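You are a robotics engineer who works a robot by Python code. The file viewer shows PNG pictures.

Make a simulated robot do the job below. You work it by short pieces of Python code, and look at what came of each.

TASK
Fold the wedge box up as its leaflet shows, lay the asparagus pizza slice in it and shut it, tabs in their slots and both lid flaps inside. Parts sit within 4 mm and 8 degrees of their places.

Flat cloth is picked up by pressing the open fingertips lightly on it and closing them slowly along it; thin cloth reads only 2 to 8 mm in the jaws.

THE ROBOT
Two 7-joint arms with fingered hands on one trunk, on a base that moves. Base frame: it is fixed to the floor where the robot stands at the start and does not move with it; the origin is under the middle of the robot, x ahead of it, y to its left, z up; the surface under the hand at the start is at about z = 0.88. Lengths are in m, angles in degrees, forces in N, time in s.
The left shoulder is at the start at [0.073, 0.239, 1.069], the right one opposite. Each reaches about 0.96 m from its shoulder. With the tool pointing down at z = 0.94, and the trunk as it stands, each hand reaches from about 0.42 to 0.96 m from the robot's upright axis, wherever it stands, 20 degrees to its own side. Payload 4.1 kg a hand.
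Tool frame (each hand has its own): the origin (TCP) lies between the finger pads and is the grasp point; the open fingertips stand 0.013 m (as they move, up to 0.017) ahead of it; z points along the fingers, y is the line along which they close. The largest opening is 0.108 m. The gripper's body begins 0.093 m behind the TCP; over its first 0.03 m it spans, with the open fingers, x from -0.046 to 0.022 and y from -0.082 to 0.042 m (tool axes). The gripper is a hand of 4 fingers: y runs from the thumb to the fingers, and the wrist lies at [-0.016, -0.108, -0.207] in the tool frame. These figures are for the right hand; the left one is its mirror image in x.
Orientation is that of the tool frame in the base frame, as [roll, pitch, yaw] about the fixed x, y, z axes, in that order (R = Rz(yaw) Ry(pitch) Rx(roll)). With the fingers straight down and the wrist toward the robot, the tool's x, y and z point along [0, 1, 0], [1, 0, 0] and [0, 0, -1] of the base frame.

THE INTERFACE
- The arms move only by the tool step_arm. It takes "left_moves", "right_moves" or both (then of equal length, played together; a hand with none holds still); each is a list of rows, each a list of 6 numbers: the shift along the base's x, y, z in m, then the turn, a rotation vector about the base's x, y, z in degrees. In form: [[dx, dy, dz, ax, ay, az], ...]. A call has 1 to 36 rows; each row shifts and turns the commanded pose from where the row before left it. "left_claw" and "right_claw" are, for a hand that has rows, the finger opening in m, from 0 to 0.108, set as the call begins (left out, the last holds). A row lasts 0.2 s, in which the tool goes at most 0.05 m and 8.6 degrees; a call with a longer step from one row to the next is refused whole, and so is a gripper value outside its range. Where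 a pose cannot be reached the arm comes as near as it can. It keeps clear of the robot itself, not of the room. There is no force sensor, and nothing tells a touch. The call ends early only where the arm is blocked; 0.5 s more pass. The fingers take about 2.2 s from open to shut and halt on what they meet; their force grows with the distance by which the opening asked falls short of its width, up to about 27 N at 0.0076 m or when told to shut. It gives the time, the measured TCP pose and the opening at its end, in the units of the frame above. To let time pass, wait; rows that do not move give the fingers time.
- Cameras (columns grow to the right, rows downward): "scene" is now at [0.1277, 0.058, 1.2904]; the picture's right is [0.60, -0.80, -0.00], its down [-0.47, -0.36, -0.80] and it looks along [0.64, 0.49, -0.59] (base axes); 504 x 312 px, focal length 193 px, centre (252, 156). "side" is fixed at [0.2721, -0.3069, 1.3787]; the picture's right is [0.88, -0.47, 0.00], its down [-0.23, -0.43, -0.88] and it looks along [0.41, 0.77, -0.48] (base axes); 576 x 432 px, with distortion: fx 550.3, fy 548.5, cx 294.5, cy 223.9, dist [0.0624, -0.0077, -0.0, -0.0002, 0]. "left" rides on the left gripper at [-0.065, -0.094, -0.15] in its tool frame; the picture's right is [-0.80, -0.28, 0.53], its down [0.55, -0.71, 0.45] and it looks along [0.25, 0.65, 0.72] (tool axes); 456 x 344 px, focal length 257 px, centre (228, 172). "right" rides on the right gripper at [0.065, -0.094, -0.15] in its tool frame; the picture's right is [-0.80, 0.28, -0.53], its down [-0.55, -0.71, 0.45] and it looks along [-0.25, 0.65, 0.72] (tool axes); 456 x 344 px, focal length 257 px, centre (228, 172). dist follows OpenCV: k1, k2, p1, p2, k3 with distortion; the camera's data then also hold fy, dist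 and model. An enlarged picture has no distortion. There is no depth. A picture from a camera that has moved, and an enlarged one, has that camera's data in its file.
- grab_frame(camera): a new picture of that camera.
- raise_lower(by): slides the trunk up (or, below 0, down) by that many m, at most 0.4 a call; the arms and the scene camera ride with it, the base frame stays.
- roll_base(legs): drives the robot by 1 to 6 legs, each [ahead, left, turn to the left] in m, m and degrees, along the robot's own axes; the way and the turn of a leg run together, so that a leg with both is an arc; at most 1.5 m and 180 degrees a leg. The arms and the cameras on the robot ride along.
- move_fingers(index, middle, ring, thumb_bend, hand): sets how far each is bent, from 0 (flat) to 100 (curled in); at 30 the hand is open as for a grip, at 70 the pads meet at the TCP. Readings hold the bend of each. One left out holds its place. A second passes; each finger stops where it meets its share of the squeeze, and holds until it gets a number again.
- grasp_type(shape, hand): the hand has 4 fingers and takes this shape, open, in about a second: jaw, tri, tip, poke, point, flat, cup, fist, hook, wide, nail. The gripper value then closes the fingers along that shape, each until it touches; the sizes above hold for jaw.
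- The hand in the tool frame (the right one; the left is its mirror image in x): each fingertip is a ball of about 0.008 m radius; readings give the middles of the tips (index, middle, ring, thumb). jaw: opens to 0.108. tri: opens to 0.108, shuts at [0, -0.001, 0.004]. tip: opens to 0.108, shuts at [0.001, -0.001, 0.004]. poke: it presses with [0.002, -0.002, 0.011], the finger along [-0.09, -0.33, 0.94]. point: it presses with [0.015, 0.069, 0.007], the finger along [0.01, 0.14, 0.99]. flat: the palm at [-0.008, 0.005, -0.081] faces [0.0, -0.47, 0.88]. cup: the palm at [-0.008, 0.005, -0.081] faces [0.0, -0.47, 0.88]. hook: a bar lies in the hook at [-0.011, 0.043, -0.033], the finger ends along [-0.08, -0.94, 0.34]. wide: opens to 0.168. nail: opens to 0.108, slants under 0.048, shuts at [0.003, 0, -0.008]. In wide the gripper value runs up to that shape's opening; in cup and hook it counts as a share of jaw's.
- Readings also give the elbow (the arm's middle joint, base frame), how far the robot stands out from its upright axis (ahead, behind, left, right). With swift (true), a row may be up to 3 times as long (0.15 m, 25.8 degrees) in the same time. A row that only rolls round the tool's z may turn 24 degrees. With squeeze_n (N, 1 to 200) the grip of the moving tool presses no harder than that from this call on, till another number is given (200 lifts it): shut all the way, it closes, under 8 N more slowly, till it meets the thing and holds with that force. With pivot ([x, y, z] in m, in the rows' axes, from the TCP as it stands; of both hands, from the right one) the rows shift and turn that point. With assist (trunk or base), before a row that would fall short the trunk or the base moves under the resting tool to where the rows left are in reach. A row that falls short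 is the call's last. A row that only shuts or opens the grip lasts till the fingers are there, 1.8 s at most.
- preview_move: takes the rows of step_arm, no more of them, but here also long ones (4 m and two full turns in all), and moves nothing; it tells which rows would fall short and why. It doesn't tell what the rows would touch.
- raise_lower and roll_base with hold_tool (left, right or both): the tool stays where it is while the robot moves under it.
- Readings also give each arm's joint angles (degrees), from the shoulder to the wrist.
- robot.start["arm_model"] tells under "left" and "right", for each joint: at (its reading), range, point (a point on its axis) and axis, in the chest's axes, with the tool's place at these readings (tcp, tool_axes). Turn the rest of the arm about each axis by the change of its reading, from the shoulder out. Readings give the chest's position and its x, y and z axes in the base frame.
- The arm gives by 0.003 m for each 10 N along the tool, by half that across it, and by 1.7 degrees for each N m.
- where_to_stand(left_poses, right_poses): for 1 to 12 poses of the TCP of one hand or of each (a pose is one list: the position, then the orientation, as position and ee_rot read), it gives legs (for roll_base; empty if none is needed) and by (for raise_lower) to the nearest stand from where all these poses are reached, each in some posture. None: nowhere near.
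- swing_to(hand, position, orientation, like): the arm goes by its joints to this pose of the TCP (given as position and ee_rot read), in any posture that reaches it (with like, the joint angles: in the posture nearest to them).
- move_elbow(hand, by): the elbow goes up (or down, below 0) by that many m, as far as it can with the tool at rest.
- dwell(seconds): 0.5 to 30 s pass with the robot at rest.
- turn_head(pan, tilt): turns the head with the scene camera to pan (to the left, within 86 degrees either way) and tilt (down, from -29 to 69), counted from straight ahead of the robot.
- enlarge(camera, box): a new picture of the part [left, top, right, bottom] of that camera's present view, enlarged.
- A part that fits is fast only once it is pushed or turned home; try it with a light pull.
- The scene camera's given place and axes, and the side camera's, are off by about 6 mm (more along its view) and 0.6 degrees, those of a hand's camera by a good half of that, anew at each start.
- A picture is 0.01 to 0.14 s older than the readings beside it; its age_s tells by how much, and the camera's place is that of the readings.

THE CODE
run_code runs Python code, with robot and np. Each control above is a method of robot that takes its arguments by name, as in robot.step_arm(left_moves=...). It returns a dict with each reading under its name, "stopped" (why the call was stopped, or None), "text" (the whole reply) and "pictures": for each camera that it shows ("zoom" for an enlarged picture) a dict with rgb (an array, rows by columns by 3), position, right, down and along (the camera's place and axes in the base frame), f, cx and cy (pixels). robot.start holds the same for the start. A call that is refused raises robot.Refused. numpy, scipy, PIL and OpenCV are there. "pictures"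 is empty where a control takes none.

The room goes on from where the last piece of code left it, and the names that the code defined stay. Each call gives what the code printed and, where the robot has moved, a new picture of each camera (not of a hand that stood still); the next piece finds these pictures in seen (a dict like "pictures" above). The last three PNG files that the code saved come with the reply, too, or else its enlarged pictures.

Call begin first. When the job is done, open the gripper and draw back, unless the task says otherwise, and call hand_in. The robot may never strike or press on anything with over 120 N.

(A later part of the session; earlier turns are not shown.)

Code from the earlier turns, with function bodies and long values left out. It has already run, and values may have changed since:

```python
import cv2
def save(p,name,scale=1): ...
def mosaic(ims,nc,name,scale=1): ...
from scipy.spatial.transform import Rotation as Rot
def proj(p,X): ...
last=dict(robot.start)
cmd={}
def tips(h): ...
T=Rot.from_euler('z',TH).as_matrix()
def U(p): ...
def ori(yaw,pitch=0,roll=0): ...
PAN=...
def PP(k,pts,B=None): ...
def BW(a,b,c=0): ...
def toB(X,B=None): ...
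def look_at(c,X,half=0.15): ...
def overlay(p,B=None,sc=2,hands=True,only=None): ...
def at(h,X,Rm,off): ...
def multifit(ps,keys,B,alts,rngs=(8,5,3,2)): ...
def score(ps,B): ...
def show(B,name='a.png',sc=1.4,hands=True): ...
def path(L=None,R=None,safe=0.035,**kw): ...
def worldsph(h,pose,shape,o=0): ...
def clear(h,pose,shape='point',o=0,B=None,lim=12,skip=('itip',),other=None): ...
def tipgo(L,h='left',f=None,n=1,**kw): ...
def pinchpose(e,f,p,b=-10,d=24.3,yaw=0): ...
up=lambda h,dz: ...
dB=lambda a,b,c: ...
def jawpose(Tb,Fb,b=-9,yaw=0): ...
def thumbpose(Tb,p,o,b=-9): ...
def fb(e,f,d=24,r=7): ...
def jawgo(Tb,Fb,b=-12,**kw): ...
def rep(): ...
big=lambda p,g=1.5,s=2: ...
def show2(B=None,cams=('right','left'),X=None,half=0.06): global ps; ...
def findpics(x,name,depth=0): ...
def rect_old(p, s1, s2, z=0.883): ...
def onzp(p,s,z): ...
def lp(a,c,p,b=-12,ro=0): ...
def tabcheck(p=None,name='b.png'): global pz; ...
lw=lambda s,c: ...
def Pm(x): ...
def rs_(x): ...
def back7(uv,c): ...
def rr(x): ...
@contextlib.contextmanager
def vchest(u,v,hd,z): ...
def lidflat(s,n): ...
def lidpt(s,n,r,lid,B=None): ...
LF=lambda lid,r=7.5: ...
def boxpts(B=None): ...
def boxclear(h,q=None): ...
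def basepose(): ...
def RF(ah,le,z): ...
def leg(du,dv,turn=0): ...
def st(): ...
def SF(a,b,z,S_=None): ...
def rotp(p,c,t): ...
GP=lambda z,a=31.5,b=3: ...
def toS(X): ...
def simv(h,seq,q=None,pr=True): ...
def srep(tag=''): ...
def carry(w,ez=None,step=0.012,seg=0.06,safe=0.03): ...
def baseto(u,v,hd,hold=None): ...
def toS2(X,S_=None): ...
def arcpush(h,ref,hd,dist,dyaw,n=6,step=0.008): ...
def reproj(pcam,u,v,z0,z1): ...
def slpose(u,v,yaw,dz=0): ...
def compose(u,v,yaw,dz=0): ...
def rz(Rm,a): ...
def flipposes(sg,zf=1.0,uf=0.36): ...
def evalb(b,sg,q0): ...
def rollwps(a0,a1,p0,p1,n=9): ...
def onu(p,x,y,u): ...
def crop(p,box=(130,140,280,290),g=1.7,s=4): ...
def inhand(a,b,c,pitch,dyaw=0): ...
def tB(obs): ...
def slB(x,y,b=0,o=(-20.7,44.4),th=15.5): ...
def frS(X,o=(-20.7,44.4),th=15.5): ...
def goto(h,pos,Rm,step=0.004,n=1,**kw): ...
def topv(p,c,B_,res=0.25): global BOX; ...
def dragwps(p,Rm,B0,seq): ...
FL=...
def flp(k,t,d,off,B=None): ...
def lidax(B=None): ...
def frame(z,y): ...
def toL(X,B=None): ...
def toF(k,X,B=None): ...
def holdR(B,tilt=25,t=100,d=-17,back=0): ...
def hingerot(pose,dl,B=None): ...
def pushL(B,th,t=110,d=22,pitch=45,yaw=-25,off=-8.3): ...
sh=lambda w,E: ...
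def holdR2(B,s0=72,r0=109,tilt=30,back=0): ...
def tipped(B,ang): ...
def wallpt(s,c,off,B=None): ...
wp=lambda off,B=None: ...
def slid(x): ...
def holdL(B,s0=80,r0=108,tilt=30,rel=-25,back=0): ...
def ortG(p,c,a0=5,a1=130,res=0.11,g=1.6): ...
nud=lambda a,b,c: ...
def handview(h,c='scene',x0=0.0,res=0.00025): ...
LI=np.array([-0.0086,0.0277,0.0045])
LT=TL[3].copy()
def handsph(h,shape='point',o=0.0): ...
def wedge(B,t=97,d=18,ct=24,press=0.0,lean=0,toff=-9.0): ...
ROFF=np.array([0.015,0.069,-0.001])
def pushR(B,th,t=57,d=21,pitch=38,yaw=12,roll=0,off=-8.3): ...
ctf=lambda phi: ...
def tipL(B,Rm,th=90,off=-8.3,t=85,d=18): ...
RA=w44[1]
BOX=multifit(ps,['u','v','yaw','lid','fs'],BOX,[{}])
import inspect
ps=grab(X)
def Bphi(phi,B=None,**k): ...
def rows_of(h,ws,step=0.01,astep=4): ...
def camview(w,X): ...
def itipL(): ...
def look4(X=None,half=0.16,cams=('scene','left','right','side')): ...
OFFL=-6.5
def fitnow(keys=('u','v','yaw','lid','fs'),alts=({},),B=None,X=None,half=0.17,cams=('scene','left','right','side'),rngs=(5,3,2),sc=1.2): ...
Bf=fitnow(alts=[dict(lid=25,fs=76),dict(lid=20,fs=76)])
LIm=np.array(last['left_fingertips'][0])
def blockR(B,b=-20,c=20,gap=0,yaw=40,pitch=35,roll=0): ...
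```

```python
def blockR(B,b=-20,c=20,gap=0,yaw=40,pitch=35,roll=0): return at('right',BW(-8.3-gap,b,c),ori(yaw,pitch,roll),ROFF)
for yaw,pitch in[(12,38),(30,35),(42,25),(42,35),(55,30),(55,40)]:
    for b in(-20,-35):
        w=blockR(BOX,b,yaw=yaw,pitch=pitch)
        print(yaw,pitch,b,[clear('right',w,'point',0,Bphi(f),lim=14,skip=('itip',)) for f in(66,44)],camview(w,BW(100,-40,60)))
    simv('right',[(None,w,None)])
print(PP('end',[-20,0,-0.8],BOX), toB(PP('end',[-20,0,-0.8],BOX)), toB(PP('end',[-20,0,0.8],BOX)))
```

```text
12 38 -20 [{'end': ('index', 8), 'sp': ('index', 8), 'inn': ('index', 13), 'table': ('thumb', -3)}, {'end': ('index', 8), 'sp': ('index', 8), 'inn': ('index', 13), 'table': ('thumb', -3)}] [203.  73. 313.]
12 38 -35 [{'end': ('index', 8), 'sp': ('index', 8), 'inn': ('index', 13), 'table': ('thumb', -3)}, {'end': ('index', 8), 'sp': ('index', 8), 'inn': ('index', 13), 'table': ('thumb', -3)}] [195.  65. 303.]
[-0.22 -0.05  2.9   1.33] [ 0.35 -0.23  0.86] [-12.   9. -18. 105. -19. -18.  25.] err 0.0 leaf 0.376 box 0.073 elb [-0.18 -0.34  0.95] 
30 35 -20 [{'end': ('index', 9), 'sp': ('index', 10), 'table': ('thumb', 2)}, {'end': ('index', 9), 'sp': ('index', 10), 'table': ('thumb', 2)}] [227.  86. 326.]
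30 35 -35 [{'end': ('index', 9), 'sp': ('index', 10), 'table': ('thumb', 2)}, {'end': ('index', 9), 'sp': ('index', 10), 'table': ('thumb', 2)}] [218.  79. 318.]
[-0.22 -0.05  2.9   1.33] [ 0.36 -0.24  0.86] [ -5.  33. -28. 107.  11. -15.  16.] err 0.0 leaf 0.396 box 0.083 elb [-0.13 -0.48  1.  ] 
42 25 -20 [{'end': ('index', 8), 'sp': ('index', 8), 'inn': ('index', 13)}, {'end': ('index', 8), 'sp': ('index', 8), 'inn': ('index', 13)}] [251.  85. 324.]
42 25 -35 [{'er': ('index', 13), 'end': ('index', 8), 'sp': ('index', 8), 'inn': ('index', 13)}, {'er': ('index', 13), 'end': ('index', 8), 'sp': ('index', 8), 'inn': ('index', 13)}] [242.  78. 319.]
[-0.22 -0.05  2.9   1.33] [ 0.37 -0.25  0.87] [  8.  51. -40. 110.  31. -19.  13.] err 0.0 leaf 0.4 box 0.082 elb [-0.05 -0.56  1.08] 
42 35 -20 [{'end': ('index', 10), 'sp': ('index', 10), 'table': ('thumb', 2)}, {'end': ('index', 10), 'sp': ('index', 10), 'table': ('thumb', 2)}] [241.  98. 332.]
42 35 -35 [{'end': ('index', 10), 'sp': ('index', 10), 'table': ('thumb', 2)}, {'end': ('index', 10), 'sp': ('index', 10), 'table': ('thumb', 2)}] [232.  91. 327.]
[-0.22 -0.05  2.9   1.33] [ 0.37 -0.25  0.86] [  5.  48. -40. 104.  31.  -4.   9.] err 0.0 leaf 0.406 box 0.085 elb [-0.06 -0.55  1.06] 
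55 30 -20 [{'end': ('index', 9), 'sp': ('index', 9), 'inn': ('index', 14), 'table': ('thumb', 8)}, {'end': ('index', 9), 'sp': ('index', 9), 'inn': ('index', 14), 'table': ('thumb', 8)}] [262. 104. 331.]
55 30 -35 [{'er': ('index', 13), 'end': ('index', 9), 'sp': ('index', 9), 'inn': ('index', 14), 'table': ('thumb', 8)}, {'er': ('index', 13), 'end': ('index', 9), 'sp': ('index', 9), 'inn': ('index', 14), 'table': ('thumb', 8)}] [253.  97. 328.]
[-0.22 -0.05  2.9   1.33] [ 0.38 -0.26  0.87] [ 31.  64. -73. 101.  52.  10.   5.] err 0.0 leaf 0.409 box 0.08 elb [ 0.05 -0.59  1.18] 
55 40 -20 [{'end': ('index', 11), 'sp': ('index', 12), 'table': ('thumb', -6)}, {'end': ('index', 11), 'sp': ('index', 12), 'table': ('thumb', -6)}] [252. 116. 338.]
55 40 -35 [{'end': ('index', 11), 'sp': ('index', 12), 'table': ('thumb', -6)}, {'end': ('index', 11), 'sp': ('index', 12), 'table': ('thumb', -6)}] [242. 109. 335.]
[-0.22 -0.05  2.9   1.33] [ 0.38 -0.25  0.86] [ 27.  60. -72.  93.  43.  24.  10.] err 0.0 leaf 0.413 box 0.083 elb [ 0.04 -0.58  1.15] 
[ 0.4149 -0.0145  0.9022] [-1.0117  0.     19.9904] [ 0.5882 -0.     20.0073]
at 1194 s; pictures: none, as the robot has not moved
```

```python
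n_,X_,r_=worldsph('right',cmd['right'],'point',0); print(set(n_))
for yaw,pitch in[(25,15),(30,20),(35,15),(35,20),(35,10)]:
    w=blockR(BOX,-22,c=22,yaw=yaw,pitch=pitch)
    print(yaw,pitch,[clear('right',w,'point',0,Bphi(f),lim=40,skip=('itip','index')) for f in(66,44)],camview(w,BW(100,-40,60)))
    simv('right',[(None,blockR(BOX,-22,c=70,gap=30,yaw=yaw,pitch=pitch),None),(None,w,None)])
    n_,X_,r_=worldsph('right',w,'point',0); Xu=X_@T; i=(Xu[:,2]-r_).argmin(); print(n_[i],Xu[i].round(3), 'tray-near',[(str(n_[j]),Xu[j].round(2).tolist()) for j in range(len(n_)) if Xu[j,1]<-0.28 and Xu[j,0]>0.34 and Xu[j,2]-r_[j]<0.95])
```

```text
{np.str_('cam'), np.str_('wrist'), np.str_('itip'), np.str_('mid'), np.str_('thumb'), np.str_('ring'), np.str_('index'), np.str_('palm')}
25 15 [{'end': ('thumb', 37), 'sp': ('thumb', 37), 'table': ('thumb', 28)}, {'end': ('thumb', 37), 'sp': ('thumb', 37), 'table': ('thumb', 28)}] [237.  56. 305.]
[-0.22 -0.05  2.9   1.33] [ 0.32 -0.26  0.93] [  3.  49. -35. 128.  12. -51.  37.] err 0.0 leaf 0.414 box 0.131 elb [-0.07 -0.56  1.06] 
[-0.22 -0.05  2.9   1.33] [ 0.34 -0.23  0.89] [  4.  42. -38. 119.   8. -47.  36.] err 0.0 leaf 0.378 box 0.078 elb [-0.07 -0.52  1.03] 
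itip [ 0.391 -0.193  0.903] tray-near []
30 20 [{'end': ('thumb', 39), 'sp': ('thumb', 39), 'table': ('thumb', 22)}, {'end': ('thumb', 39), 'sp': ('thumb', 39), 'table': ('thumb', 22)}] [239.  68. 313.]
[-0.22 -0.05  2.9   1.33] [ 0.33 -0.26  0.93] [ -0.  49. -32. 125.  15. -40.  30.] err 0.0 leaf 0.416 box 0.132 elb [-0.09 -0.56  1.06] 
[-0.22 -0.05  2.9   1.33] [ 0.34 -0.24  0.88] [  2.  42. -35. 117.  11. -37.  28.] err 0.0 leaf 0.385 box 0.08 elb [-0.08 -0.52  1.03] 
itip [ 0.391 -0.193  0.903] tray-near []
35 15 [{'end': ('thumb', 39), 'sp': ('thumb', 39), 'table': ('thumb', 28)}, {'end': ('thumb', 39), 'sp': ('thumb', 39), 'table': ('thumb', 28)}] [250.  66. 311.]
[-0.22 -0.05  2.9   1.33] [ 0.33 -0.27  0.93] [  6.  56. -36. 125.  25. -41.  28.] err 0.0 leaf 0.416 box 0.132 elb [-0.06 -0.59  1.1 ] 
[-0.22 -0.05  2.9   1.33] [ 0.35 -0.24  0.89] [  8.  49. -39. 117.  21. -39.  26.] err 0.0 leaf 0.384 box 0.079 elb [-0.05 -0.55  1.07] 
itip [ 0.391 -0.193  0.903] tray-near []
35 20 [{'table': ('thumb', 22)}, {'table': ('thumb', 22)}] [245.  73. 316.]
[-0.22 -0.05  2.9   1.33] [ 0.33 -0.27  0.93] [  2.  53. -34. 124.  22. -35.  26.] err 0.0 leaf 0.417 box 0.132 elb [-0.08 -0.58  1.09] 
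[-0.22 -0.05  2.9   1.33] [ 0.35 -0.24  0.88] [  4.  46. -37. 116.  19. -33.  23.] err 0.0 leaf 0.388 box 0.08 elb [-0.07 -0.54  1.05] 
itip [ 0.391 -0.193  0.903] tray-near [('ring', [0.34, -0.28, 0.93])]
35 10 [{'end': ('thumb', 38), 'sp': ('thumb', 38), 'table': ('thumb', 33)}, {'end': ('thumb', 38), 'sp': ('thumb', 38), 'table': ('thumb', 33)}] [255.  60. 306.]
[-0.22 -0.05  2.9   1.33] [ 0.33 -0.27  0.94] [ 11.  59. -39. 127.  29. -47.  30.] err 0.0 leaf 0.415 box 0.132 elb [-0.03 -0.59  1.12] 
[-0.22 -0.05  2.9   1.33] [ 0.34 -0.24  0.89] [ 12.  51. -42. 119.  24. -45.  28.] err 0.0 leaf 0.38 box 0.077 elb [-0.02 -0.56  1.08] 
itip [ 0.391 -0.193  0.903] tray-near []
at 1194 s; pictures: none, as the robot has not moved
```

```python
BK=dict(b=-22,c=22,yaw=30,pitch=20)
path(R=[blockR(BOX,**dict(BK,c=75,gap=30))],step=0.015)
path(R=[blockR(BOX,**dict(BK,gap=12))],step=0.008)
goto('right',*blockR(BOX,**dict(BK,gap=4)))
ER=cmd['right'][0]-blockR(BOX,**dict(BK,gap=4))[0]
def itipR(): return tips('right')[0]
Bf=fitnow(rngs=(3,2))
print('R',toB(itipR()).round(1), np.array(last['right_fingertips'][0]))
```

```text
right at [ 0.401  -0.1147  0.9325] err mm [-1.5  1.  -0.2] deg [-0.3  0.2  0.4] open 0.0 elbow [0.1357, -0.556, 1.0711]
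right at [ 0.4052 -0.0965  0.8773] err mm [-0.7  1.5 -2.4] deg [-0.4  0.3  0.4] open 0.0 elbow [0.1233, -0.5263, 1.0426]
right at [ 0.4077 -0.0891  0.8786] err mm [ 0.3  1.1 -1.1] deg [-0.5  0.2  0.4] open 0.1037 elbow [0.1278, -0.5204, 1.0411]
left over [ 0.2 -0.5  0.1]
{'u': 0.3743, 'v': -0.174, 'yaw': 56.3, 'lid': 25.8, 'fs': 71.3} score 146.27
idx [79. 16. -8.] thumb [135.5  18.2 -31.4] tips [[-0.01, 0.0269, 0.0036], [0.0094, -0.0732, -0.0024]]
R [-13.3 -21.5  19.2] [0.015  0.0674 0.0009]
at 1200 s; pictures: scene, right, side, a.png
```

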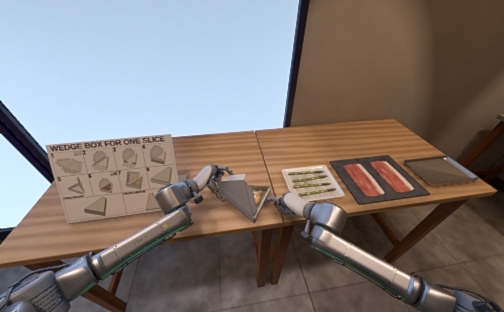

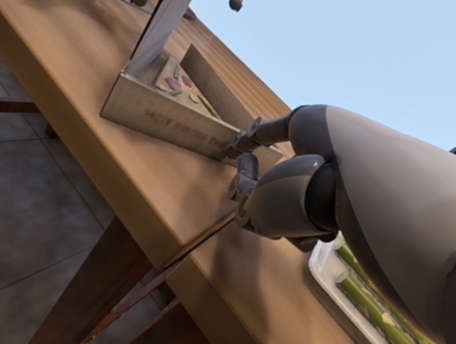

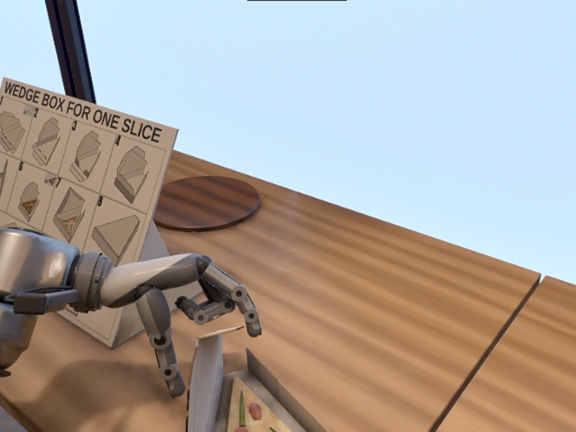

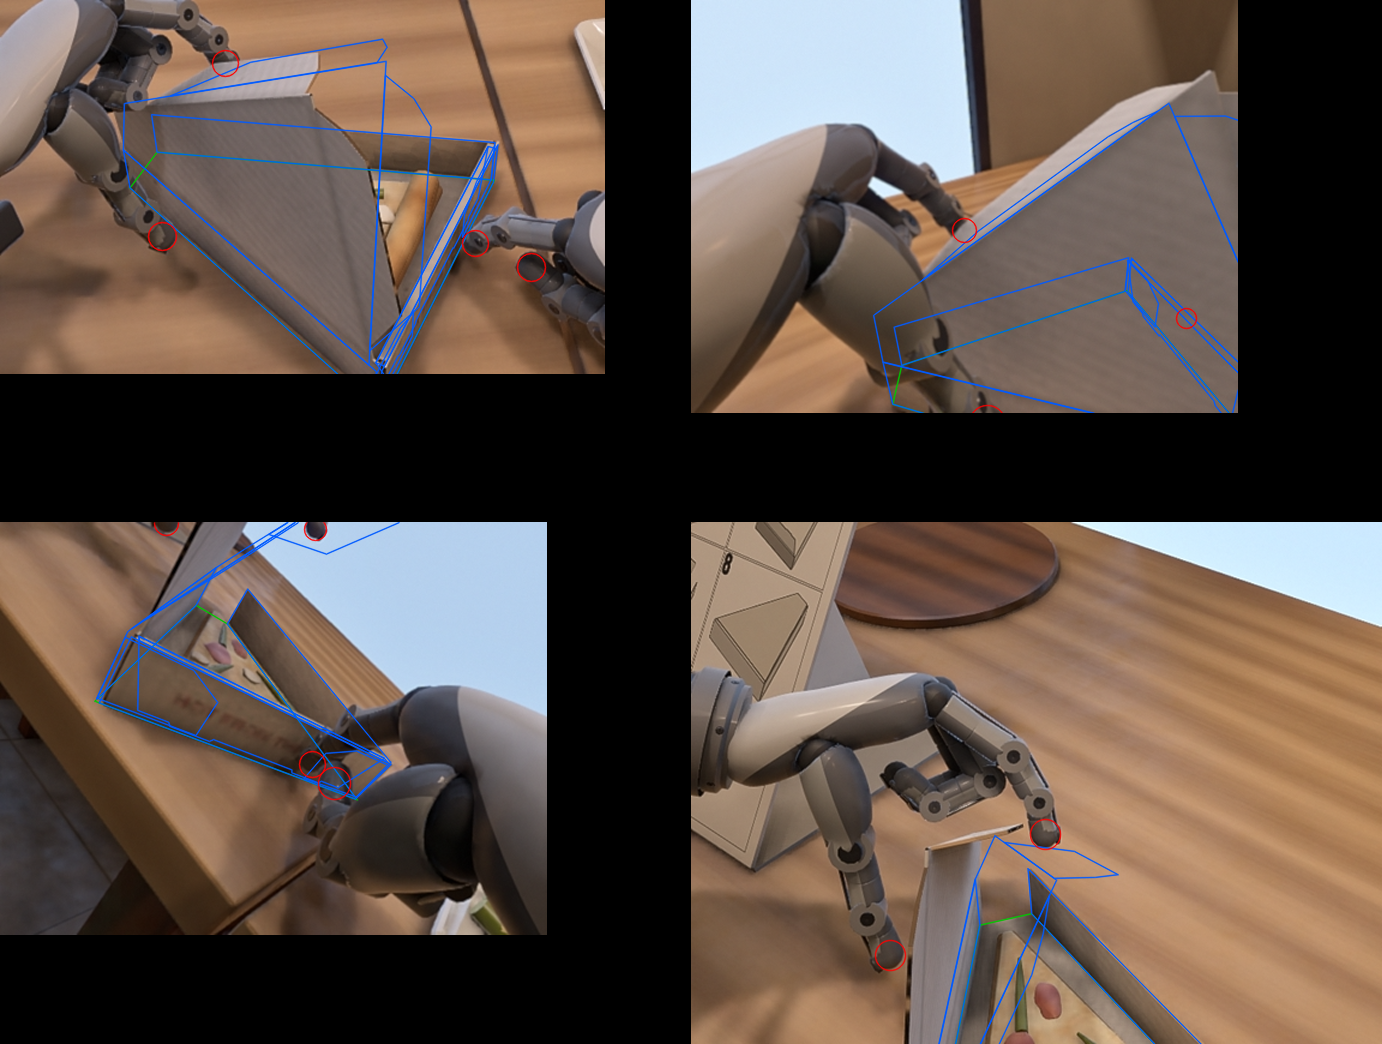

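```python
Bf=multifit(ps,['u','v','yaw','lid','fs'],BOX,[dict(lid=0,fs=72),dict(lid=5,fs=72),dict(lid=0,fs=72,u=0.375,v=-0.174)],rngs=(5,3,2))
BOX.update({k:Bf[k] for k in('u','v','yaw','lid','fs')})
print('idx',toF('fs',itipL()).round(1),'R',toB(itipR()).round(1),'corner',U(BW(0,87.3,0)).round(4)); show(BOX,sc=1.2)
```

```text
{'u': 0.3745, 'v': -0.1749, 'yaw': 56.5, 'lid': 6.1, 'fs': 70.6} score 265.82
idx [72.9 40.1  8.2] R [-10.4 -23.2  19.2] corner [ 0.3017 -0.1267  0.8822]
at 1200 s; pictures: a.png
```

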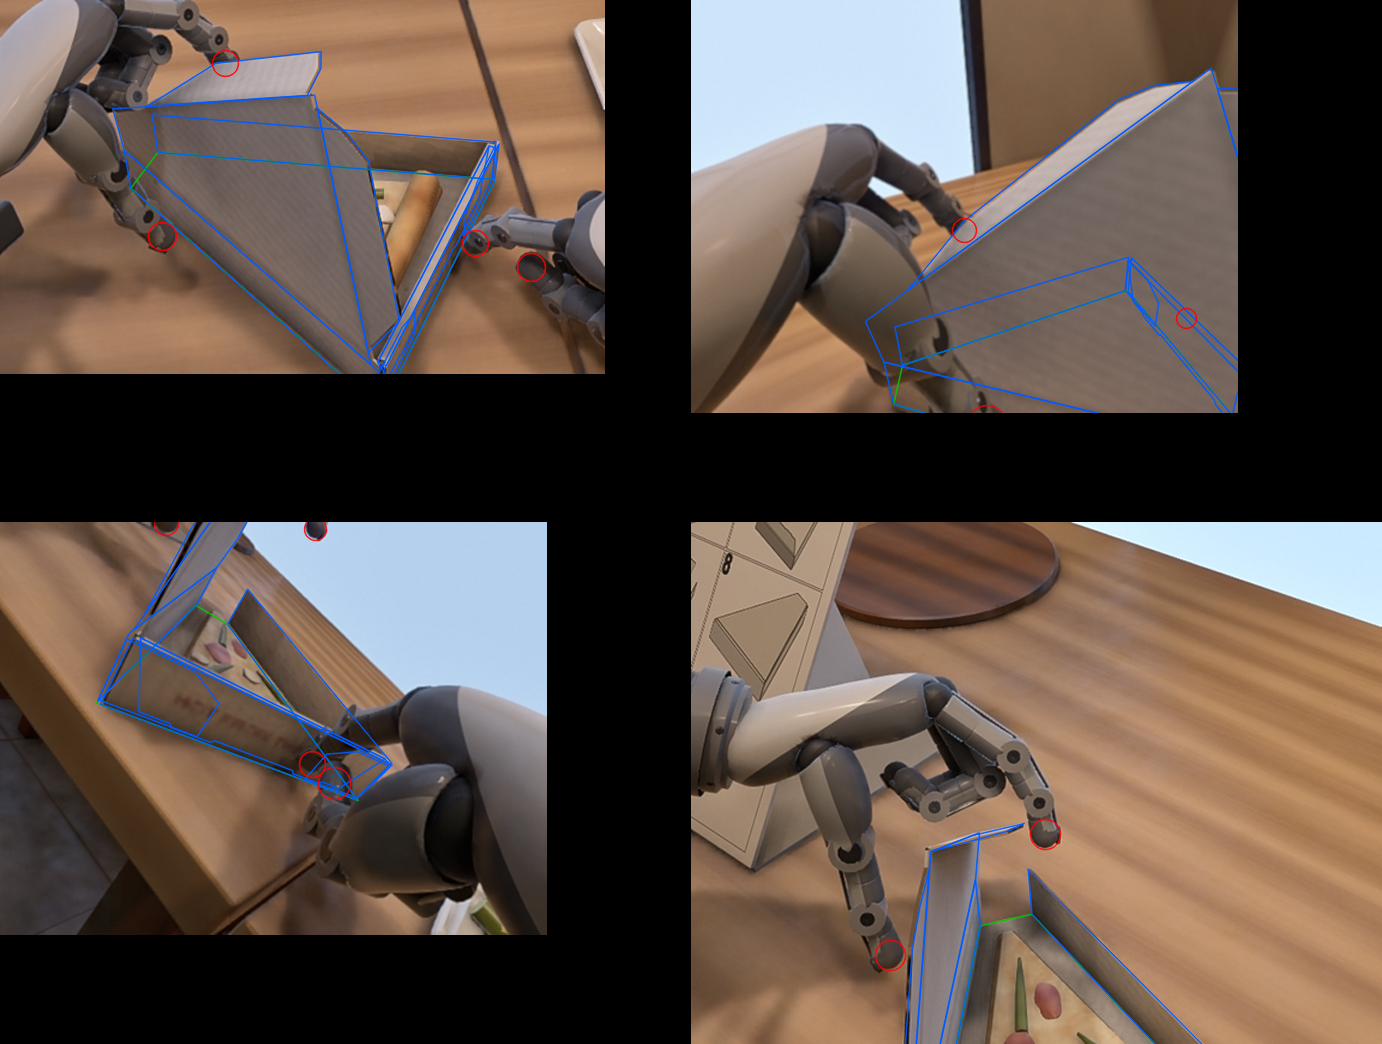

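```python
LI=np.array([-0.0095,0.0272,0.0045]); OFFL=-7.2
c0=cmd['left']; s_,r_,n_=lidax(BOX)
w1=(c0[0]+np.array([0,0,0.028])+n_*0.003,RA); w2=tipL(BOX,RA,71,-20,t=88,d=16); w3=tipL(BOX,RA,71,-12,t=88,d=16)
for w in(w1,w2,w3): print(toF('fs',w[0]+w[1]@LI).round(1),clear('left',w,'wj',0,BOX,lim=12,skip=()))
path(L=[w1,w2],step=0.008)
goto('left',*w3); EL=cmd['left'][0]-w3[0]
path(R=[(cmd['right'][0]+dB(2.0,0,2),cmd['right'][1])],step=0.002)
Bf=fitnow(rngs=(3,2)); print('EL',EL*1000,'R',toB(itipR()).round(1),np.array(last['right_fingertips'][0]))
```

```text
[ 90.4  49.9 -12.8] {}
[ 88.   16.2 -19.9] {'fs': ('itip', 12)}
[ 88.   16.1 -11.9] {'fs': ('itip', 4)}
left at [0.4036 0.1476 1.0008] err mm [-1.1  0.5 -2.1] deg [ 0.1 -0.2  0. ] open 0.0868 elbow [-0.0956, 0.3922, 1.0847]
left at [0.4035 0.1436 0.9945] err mm [-0.6  1.5 -2.2] deg [ 0.1 -0.2 -0.1] open 0.0868 elbow [-0.0991, 0.3845, 1.0793]
left over [-1.7 -0.5  0.5]
right at [ 0.4077 -0.0888  0.8818] err mm [ 0.3  0.5 -0.9] deg [-0.5  0.2  0.4] open 0.1037 elbow [0.1268, -0.521, 1.0405]
{'u': 0.3748, 'v': -0.1751, 'yaw': 56.5, 'lid': 5.9, 'fs': 70.5} score 276.55
idx [ 90.1  14.1 -12.2] thumb [129.1  40.5 -61.3] tips [[-0.01, 0.0269, 0.0036], [0.0094, -0.0732, -0.0024]]
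EL [ 0.6463 -1.4941  2.1989] R [ -8.5 -22.9  21.2] [0.015  0.0674 0.0009]
at 1205 s; pictures: scene, left, side, a.png
```

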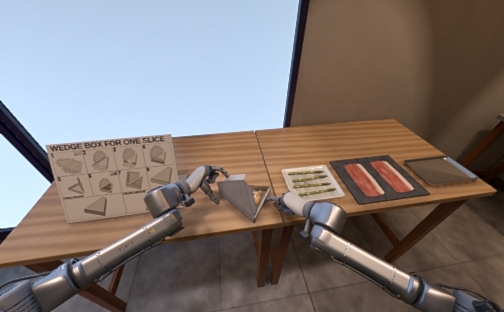

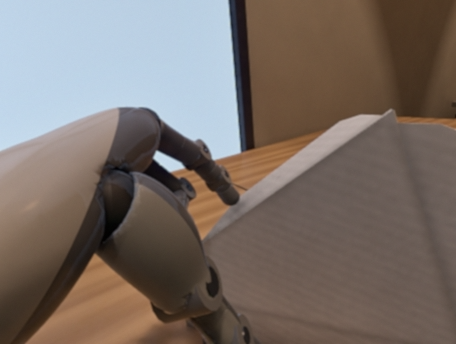

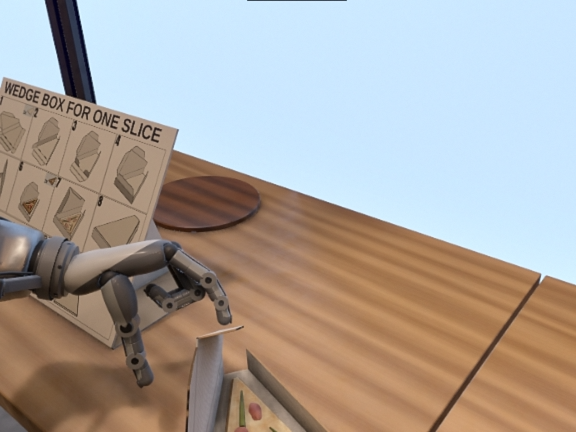

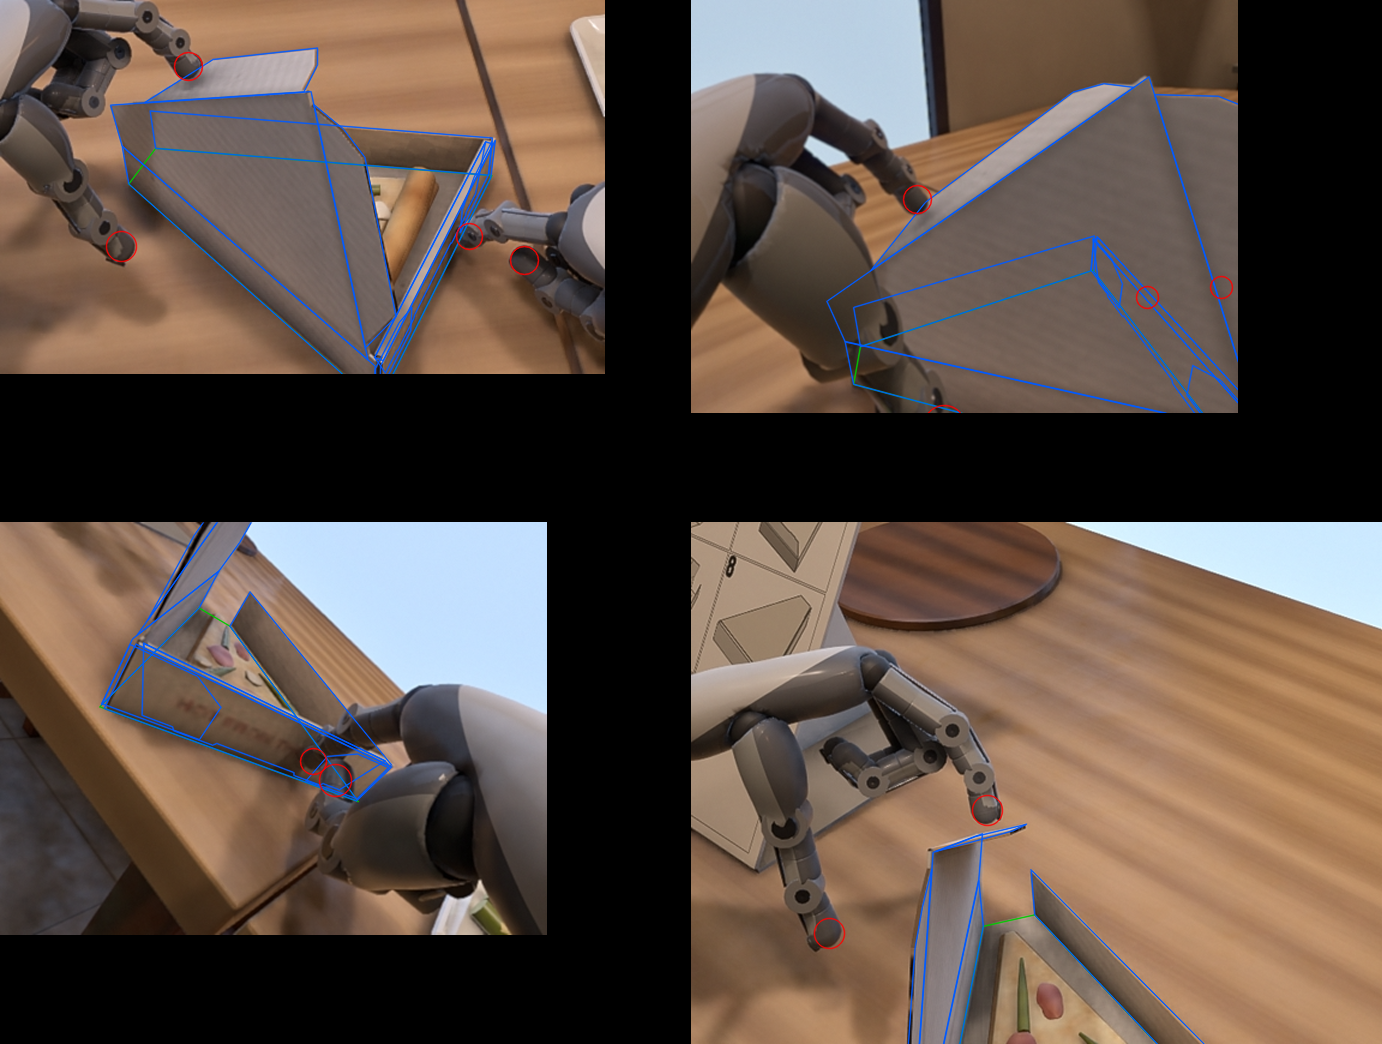

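```python
BOX.update({k:Bf[k] for k in('u','v','yaw','lid','fs')})
print(last['right_shape'],last.get('right_bend'),np.array(last['right_fingertips']).round(4).tolist())
def wedge(B,t=88,d=17,ct=24,press=2.0,lean=14,toff=-8.3,off=-7.2):
    F=flp('fs',t,d,off,B); D=np.linalg.norm(LI-LT)+press/1000
    s,r,n=lidax(B); sF=toL(F,B)[0]; P0=wallpt(sF,ct,toff,B); ds=np.sqrt(max(D*D-np.sum((F-P0)**2),0)); Tm=wallpt(sF-ds*1000,ct,toff,B)
    a1=(F-Tm)/np.linalg.norm(F-Tm); h1=(LI-LT)/np.linalg.norm(LI-LT)
    Wf=frame(a1,n*np.cos(np.radians(lean))-s*np.sin(np.radians(lean))); Hf=frame(h1,[0,0,1.]); Rm=Wf@Hf.T
    return (F-a1*press/1000*0.8-Rm@LI,Rm),round(ds*1000,1),round(np.linalg.norm(F-P0)*1000,1)
print(np.linalg.norm(LI-LT))
for t in(85,88):
  for phi,fs,ct in[(48,92,29),(46,92,29),(44,92,28),(44,98,27),(37,98,25),(30,99,23),(24,100,21),(19,100,20)]:
    B=Bphi(phi,fs=fs); w,ds,dist=wedge(B,t=t,ct=ct)
    print(t,phi,fs,ct,'ds',ds,'dist',dist,'dR',np.degrees(np.linalg.norm(Rot.from_matrix(w[1]@RA.T).as_rotvec())).round(1),clear('left',w,'wj',0,B,lim=7,skip=('itip','ttip')))
```

```text
point [28.0, 99.0, 100.0, 100.0] [[0.015, 0.0674, 0.0009], [-0.0111, -0.0069, -0.0609], [-0.0277, -0.0101, -0.068], [0.011, 0.0349, -0.0286]]
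0.10239619133542026
85 48 92 29 ds 36.8 dist 97.7 dR 4.1 {'lid': ('index', 5), 'fs': ('index', 4)}
85 46 92 29 ds 36.9 dist 97.6 dR 2.6 {'lid': ('index', 5), 'fs': ('index', 4)}
85 44 92 28 ds 35.6 dist 98.1 dR 1.3 {'lid': ('index', 5), 'fs': ('index', 4)}
85 44 98 27 ds 37.6 dist 97.4 dR 2.2 {'lid': ('index', 3), 'fs': ('index', 2)}
85 37 98 25 ds 36.3 dist 97.9 dR 5.1 {'lid': ('index', 3), 'fs': ('index', 2)}
85 30 99 23 ds 37.0 dist 97.6 dR 10.4 {'wl': ('thumb', 6), 'lid': ('index', 2), 'fs': ('index', 1)}
85 24 100 21 ds 38.5 dist 97.0 dR 14.9 {'wl': ('thumb', 4), 'lid': ('index', 1), 'fs': ('index', 1)}
85 19 100 20 ds 40.4 dist 96.2 dR 19.0 {'wl': ('thumb', 3), 'lid': ('index', 1), 'fs': ('index', 0)}
88 48 92 29 ds 31.6 dist 99.5 dR 4.4 {'lid': ('index', 5), 'fs': ('index', 4)}
88 46 92 29 ds 31.7 dist 99.5 dR 2.9 {'lid': ('index', 5), 'fs': ('index', 4)}
88 44 92 28 ds 30.1 dist 100.0 dR 2.9 {'lid': ('index', 5), 'fs': ('index', 4)}
88 44 98 27 ds 32.5 dist 99.2 dR 1.8 {'lid': ('index', 3), 'fs': ('index', 3)}
88 37 98 25 ds 31.0 dist 99.7 dR 5.3 {'lid': ('index', 3), 'fs': ('index', 2)}
88 30 99 23 ds 31.7 dist 99.5 dR 10.3 {'wl': ('thumb', 6), 'lid': ('index', 2), 'fs': ('index', 2)}
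88 24 100 21 ds 33.5 dist 98.9 dR 14.6 {'wl': ('thumb', 4), 'lid': ('index', 1), 'fs': ('index', 1)}
88 19 100 20 ds 35.7 dist 98.1 dR 18.5 {'wl': ('thumb', 3), 'lid': ('index', 1), 'fs': ('index', 1)}
at 1205 s; pictures: none, as the robot has not moved
```

```python
wE=wedge(Bphi(46,fs=92),t=88,ct=29)[0]; RA=wE[1]
ws=[tipL(Bphi(84),RA,71,-7.2,t=88,d=16),tipL(Bphi(83),RA,84,-6.5,t=88,d=16.5),tipL(Bphi(80),RA,92,-6,t=88,d=17)]+[tipL(Bphi(p),RA,92,-5.8,t=88,d=17) for p in(73,66,59,52)]+[wE]
path(L=ws,step=0.006)
t0=last['time_s']
Bf=fitnow(alts=[dict(lid=44,fs=92),dict(lid=38,fs=86)],rngs=(4,3,2))
print('R',toB(itipR()).round(1))
```

```text
left at [0.4443 0.1129 0.9513] err mm [-1.5  1.4 -1.4] deg [ 0.3  0.1 -0.2] open 0.0867 elbow [-0.0686, 0.3367, 1.0485]
{'u': 0.3727, 'v': -0.1764, 'yaw': 58.3, 'lid': 45.6, 'fs': 82.4} score 139.11
idx [85.4 18.9 -5.1] thumb [132.4  -8.5  -7.5] tips [[-0.0091, 0.0268, 0.0051], [0.0094, -0.0739, -0.0028]]
R [-10.1 -22.3  21.4]
at 1208 s; pictures: scene, right, left, side, a.png
```

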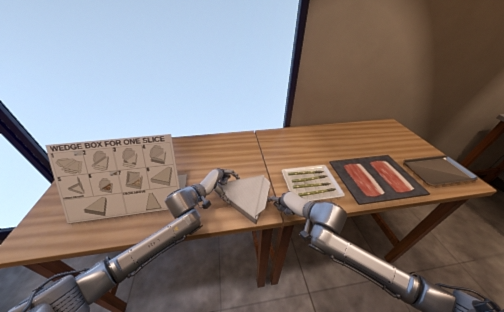

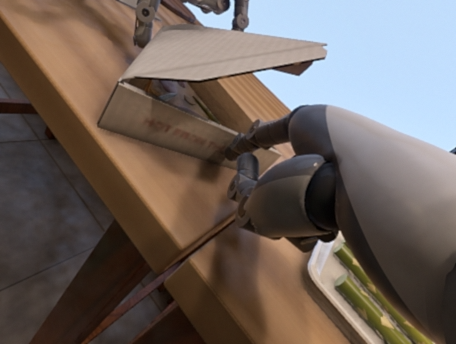

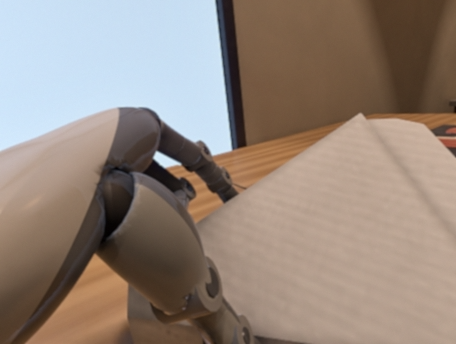

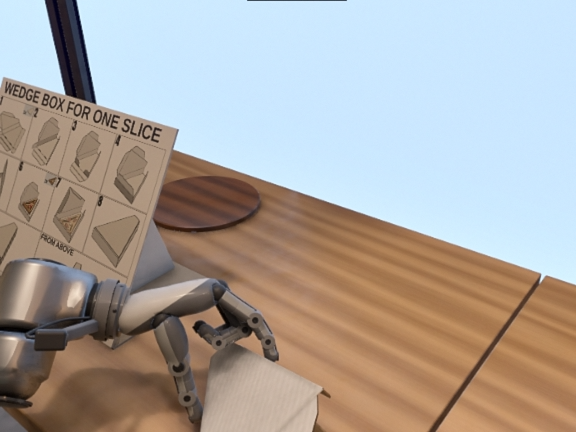

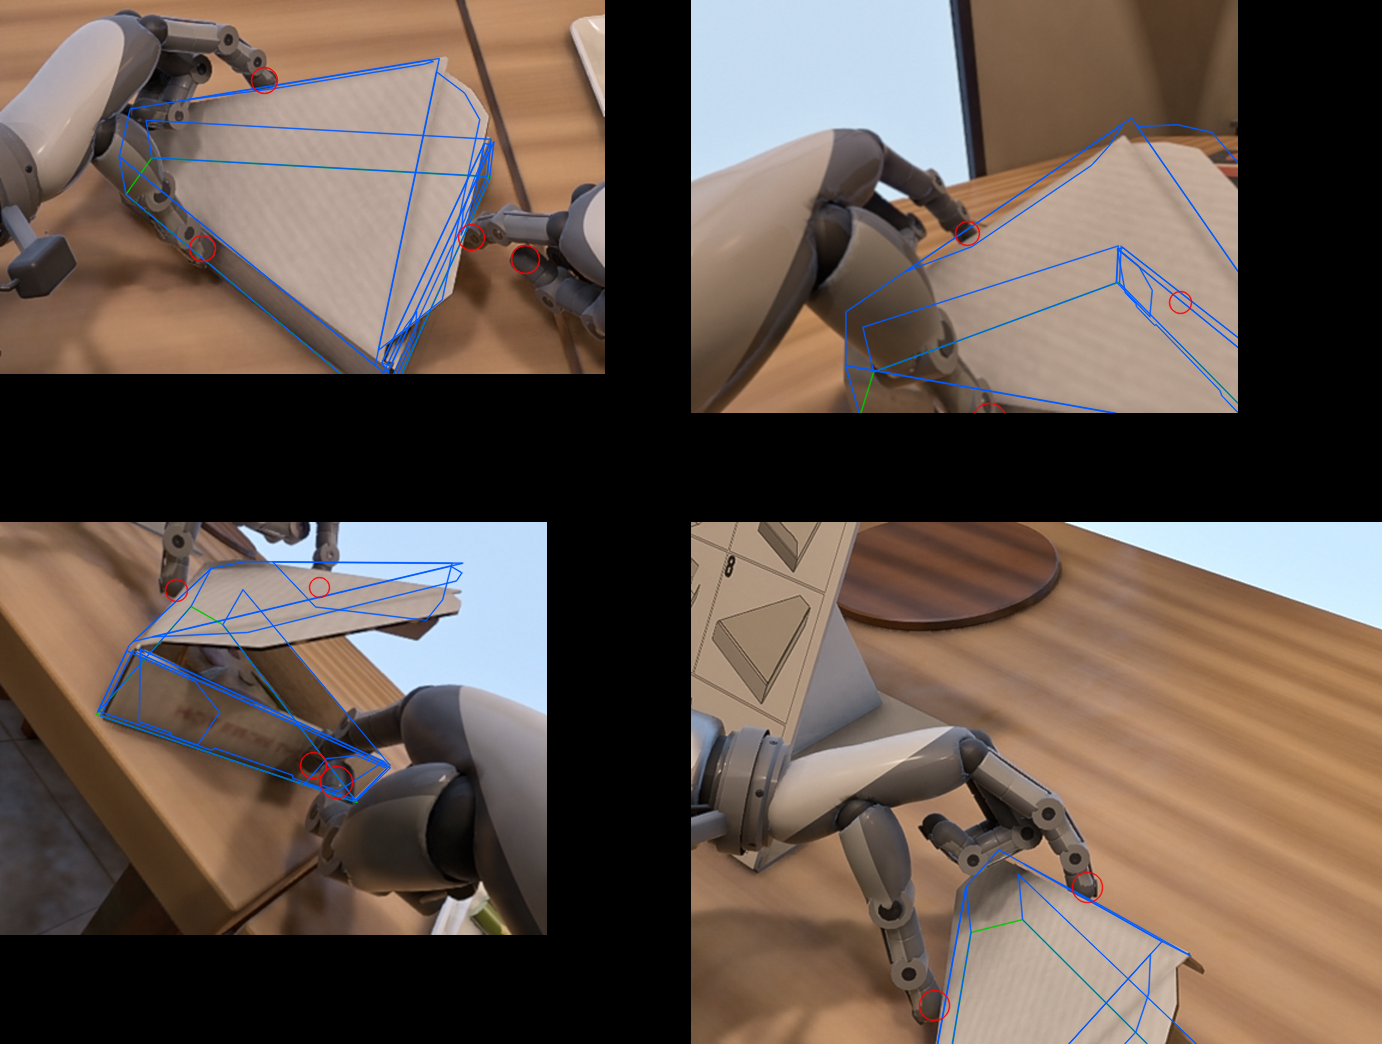

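```python
alts=[dict(lid=l,fs=f,yaw=y,u=0.373,v=-0.176) for l,f,y in[(52,80,57.5),(52,90,57.5),(55,85,58)]]
Bf=multifit(ps,['u','v','yaw','lid','fs'],BOX,alts,rngs=(5,3,2))
B2=multifit(ps,['u','v','yaw','lid','fs','wl','fe'],Bf,[{},dict(wl=95,lid=Bf['lid']-5),dict(wl=85,lid=Bf['lid']+5)],rngs=(4,3,2))
for B in(Bf,B2): print('idx',toF('fs',itipL(),B).round(1),'thumb',toL(tips('left')[3],dict(B,lid=0)).round(1))
show(B2,sc=1.2)
```

```text
{'u': 0.3747, 'v': -0.1764, 'yaw': 59.8, 'lid': 51.5, 'fs': -461.8} score 198.17
{'u': 0.3743, 'v': -0.1762, 'yaw': 59.9, 'lid': 49.4, 'fs': -461.9, 'wl': 91.8, 'fe': -2.7} score 198.21
idx [ 88.3 -12.    6.8] thumb [133.2  -8.5  -6.2]
idx [ 87.8 -11.7   6.7] thumb [133.6  -8.7  -6.4]
at 1208 s; pictures: a.png
```

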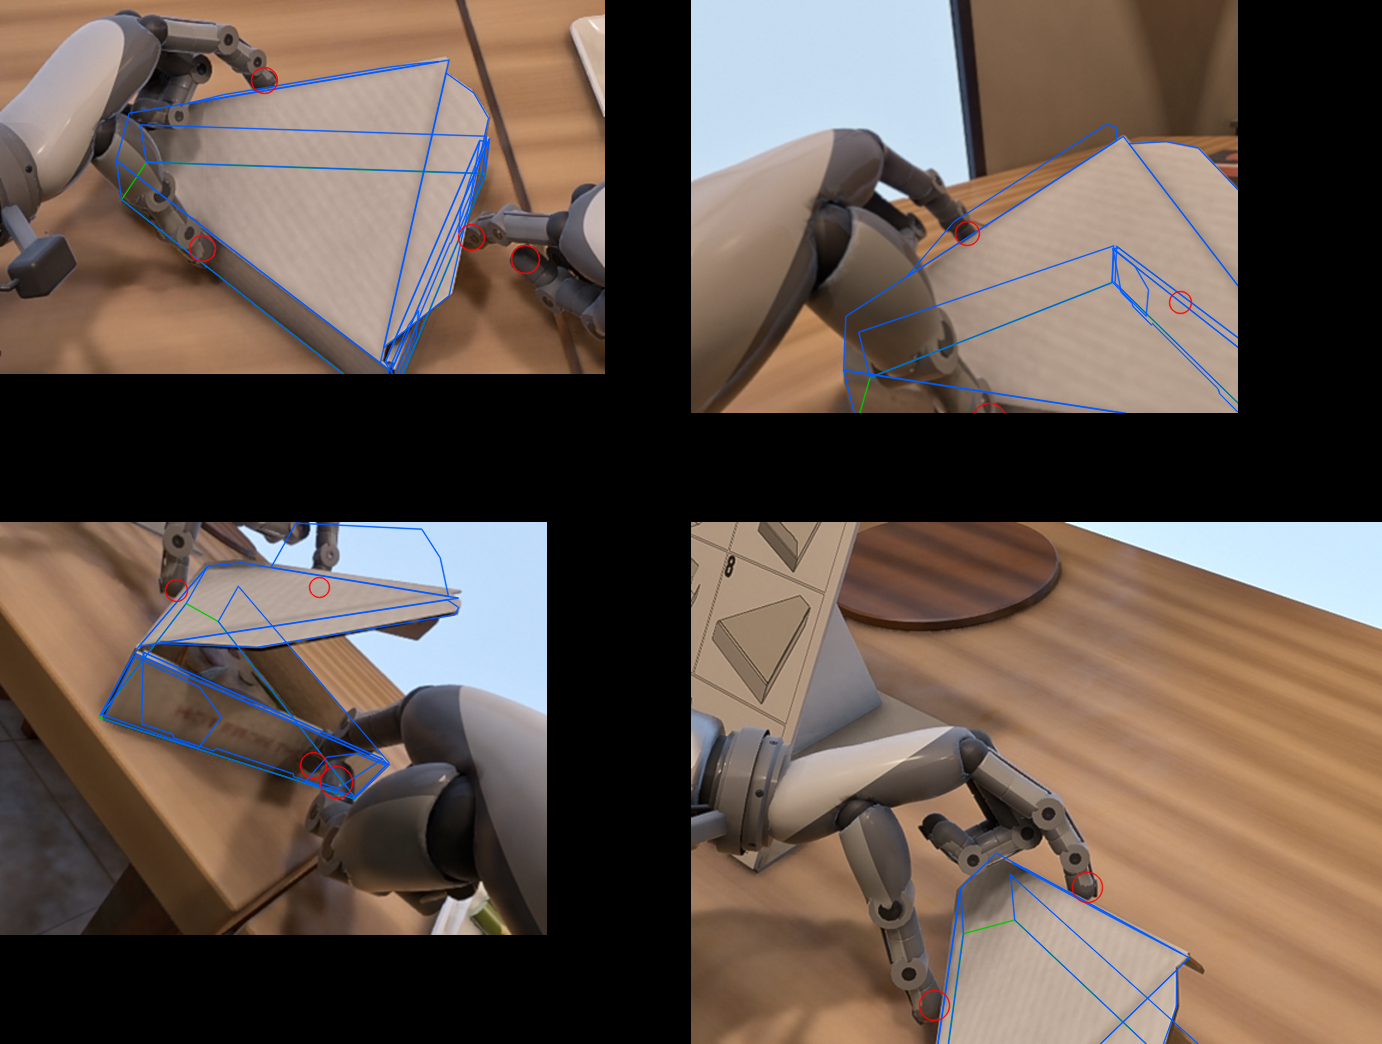

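```python
Bf['fs']=80
for f in range(66,104,3):
    B=dict(Bf,fs=f); print(f,round(score(ps,B),1),toF('fs',itipL(),B).round(1))
B=dict(Bf,fs=78)
Xp=flp('fs',195,15,0,B)
zs=[look_at(c,Xp,0.045) for c in('right','side','scene')]
mosaic([overlay(p,B,sc=1.2,hands=False) for p in zs],3,'a.png')
```

```text
66 179.8 [88.3 13.2 -4.1]
69 189.4 [88.3 13.  -4.8]
72 193.0 [88.3 12.7 -5.5]
75 199.0 [88.3 12.4 -6.1]
78 190.3 [88.3 12.1 -6.8]
81 183.0 [88.3 11.7 -7.4]
84 181.2 [88.3 11.3 -8. ]
87 178.2 [88.3 10.8 -8.6]
90 176.6 [88.3 10.4 -9.1]
93 175.4 [88.3  9.9 -9.7]
96 175.3 [ 88.3   9.4 -10.2]
99 174.7 [ 88.3   8.8 -10.6]
102 174.6 [ 88.3   8.3 -11.1]
at 1208 s; pictures: none, as the robot has not moved
```

View /tmp/a.png

```text
The path /tmp/a.png does not exist. Please provide a valid path.
```

```python
import os; print(os.getcwd()); print([p['rgb'].shape for p in zs])
mosaic([overlay(p,B,sc=1.0,hands=False) for p in zs],3,'b.png')
```

```text
/workdir/runs/start0
[(344, 456, 3), (435, 576, 3), (312, 504, 3)]
at 1208 s; pictures: b.png
```

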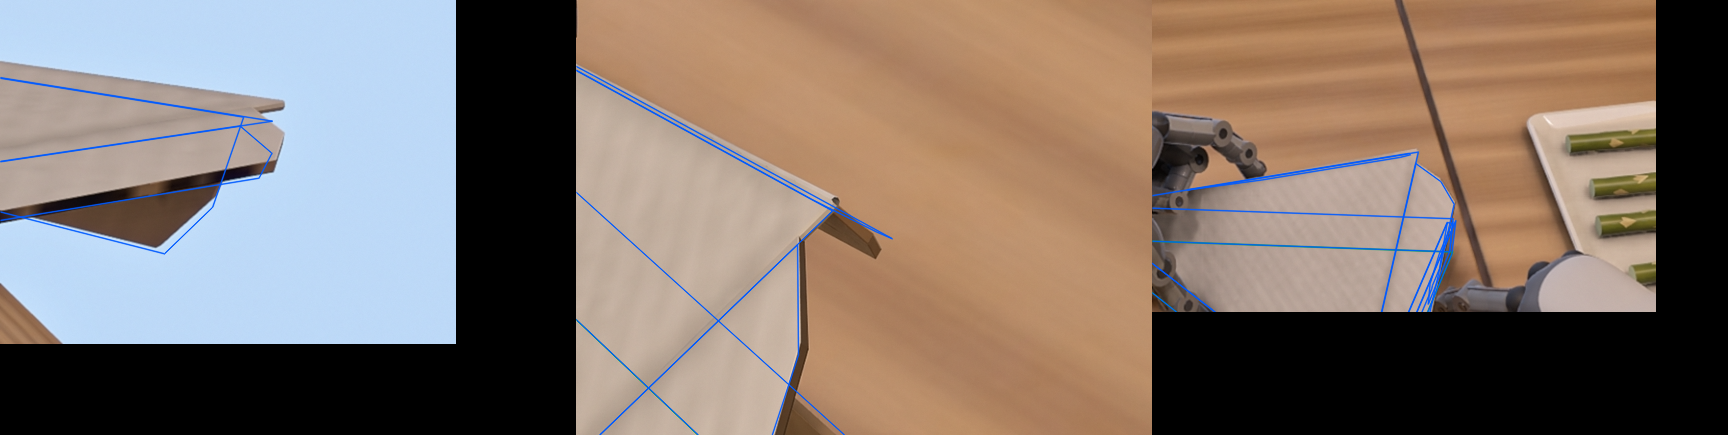

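```python
print(PAN['lid'][2])
pk=PAN['lid'][2]
for f in range(76,104,4):
    B=dict(Bf,fs=f); o=[]
    for p in zs[:2]:
        P=proj(p,flp('fs',201,0,0,B)); o+= [(proj(p,flp('fs',184,31.5,0,B))-P).round(0),(proj(p,flp('fs',195.6,19,0,B))-P).round(0)]
    print(f,o)
save(np.hstack([cv2.resize(zs[0]['rgb'][60:280,80:330],None,fx=3,fy=3,interpolation=cv2.INTER_CUBIC),cv2.resize(zs[1]['rgb'][120:340,150:400],None,fx=3,fy=3,interpolation=cv2.INTER_CUBIC)]),'b.png')
```

```text
[(19, 119.2), (215.7, 50.4), (234, 73), (121.6, 247.7)]
76 [array([-73., 136.]), array([-26.,  91.]), array([87., 35.]), array([71., 31.])]
80 [array([-79., 140.]), array([-30.,  94.]), array([81., 48.]), array([67., 39.])]
84 [array([-85., 144.]), array([-34.,  96.]), array([75., 60.]), array([63., 46.])]
88 [array([-91., 147.]), array([-38.,  98.]), array([67., 72.]), array([58., 54.])]
92 [array([-98., 150.]), array([-42.,  99.]), array([60., 83.]), array([54., 61.])]
96 [array([-104.,  151.]), array([-46., 100.]), array([51., 94.]), array([48., 68.])]
100 [array([-110.,  152.]), array([-49., 101.]), array([ 42., 105.]), array([43., 74.])]
at 1208 s; pictures: b.png
```

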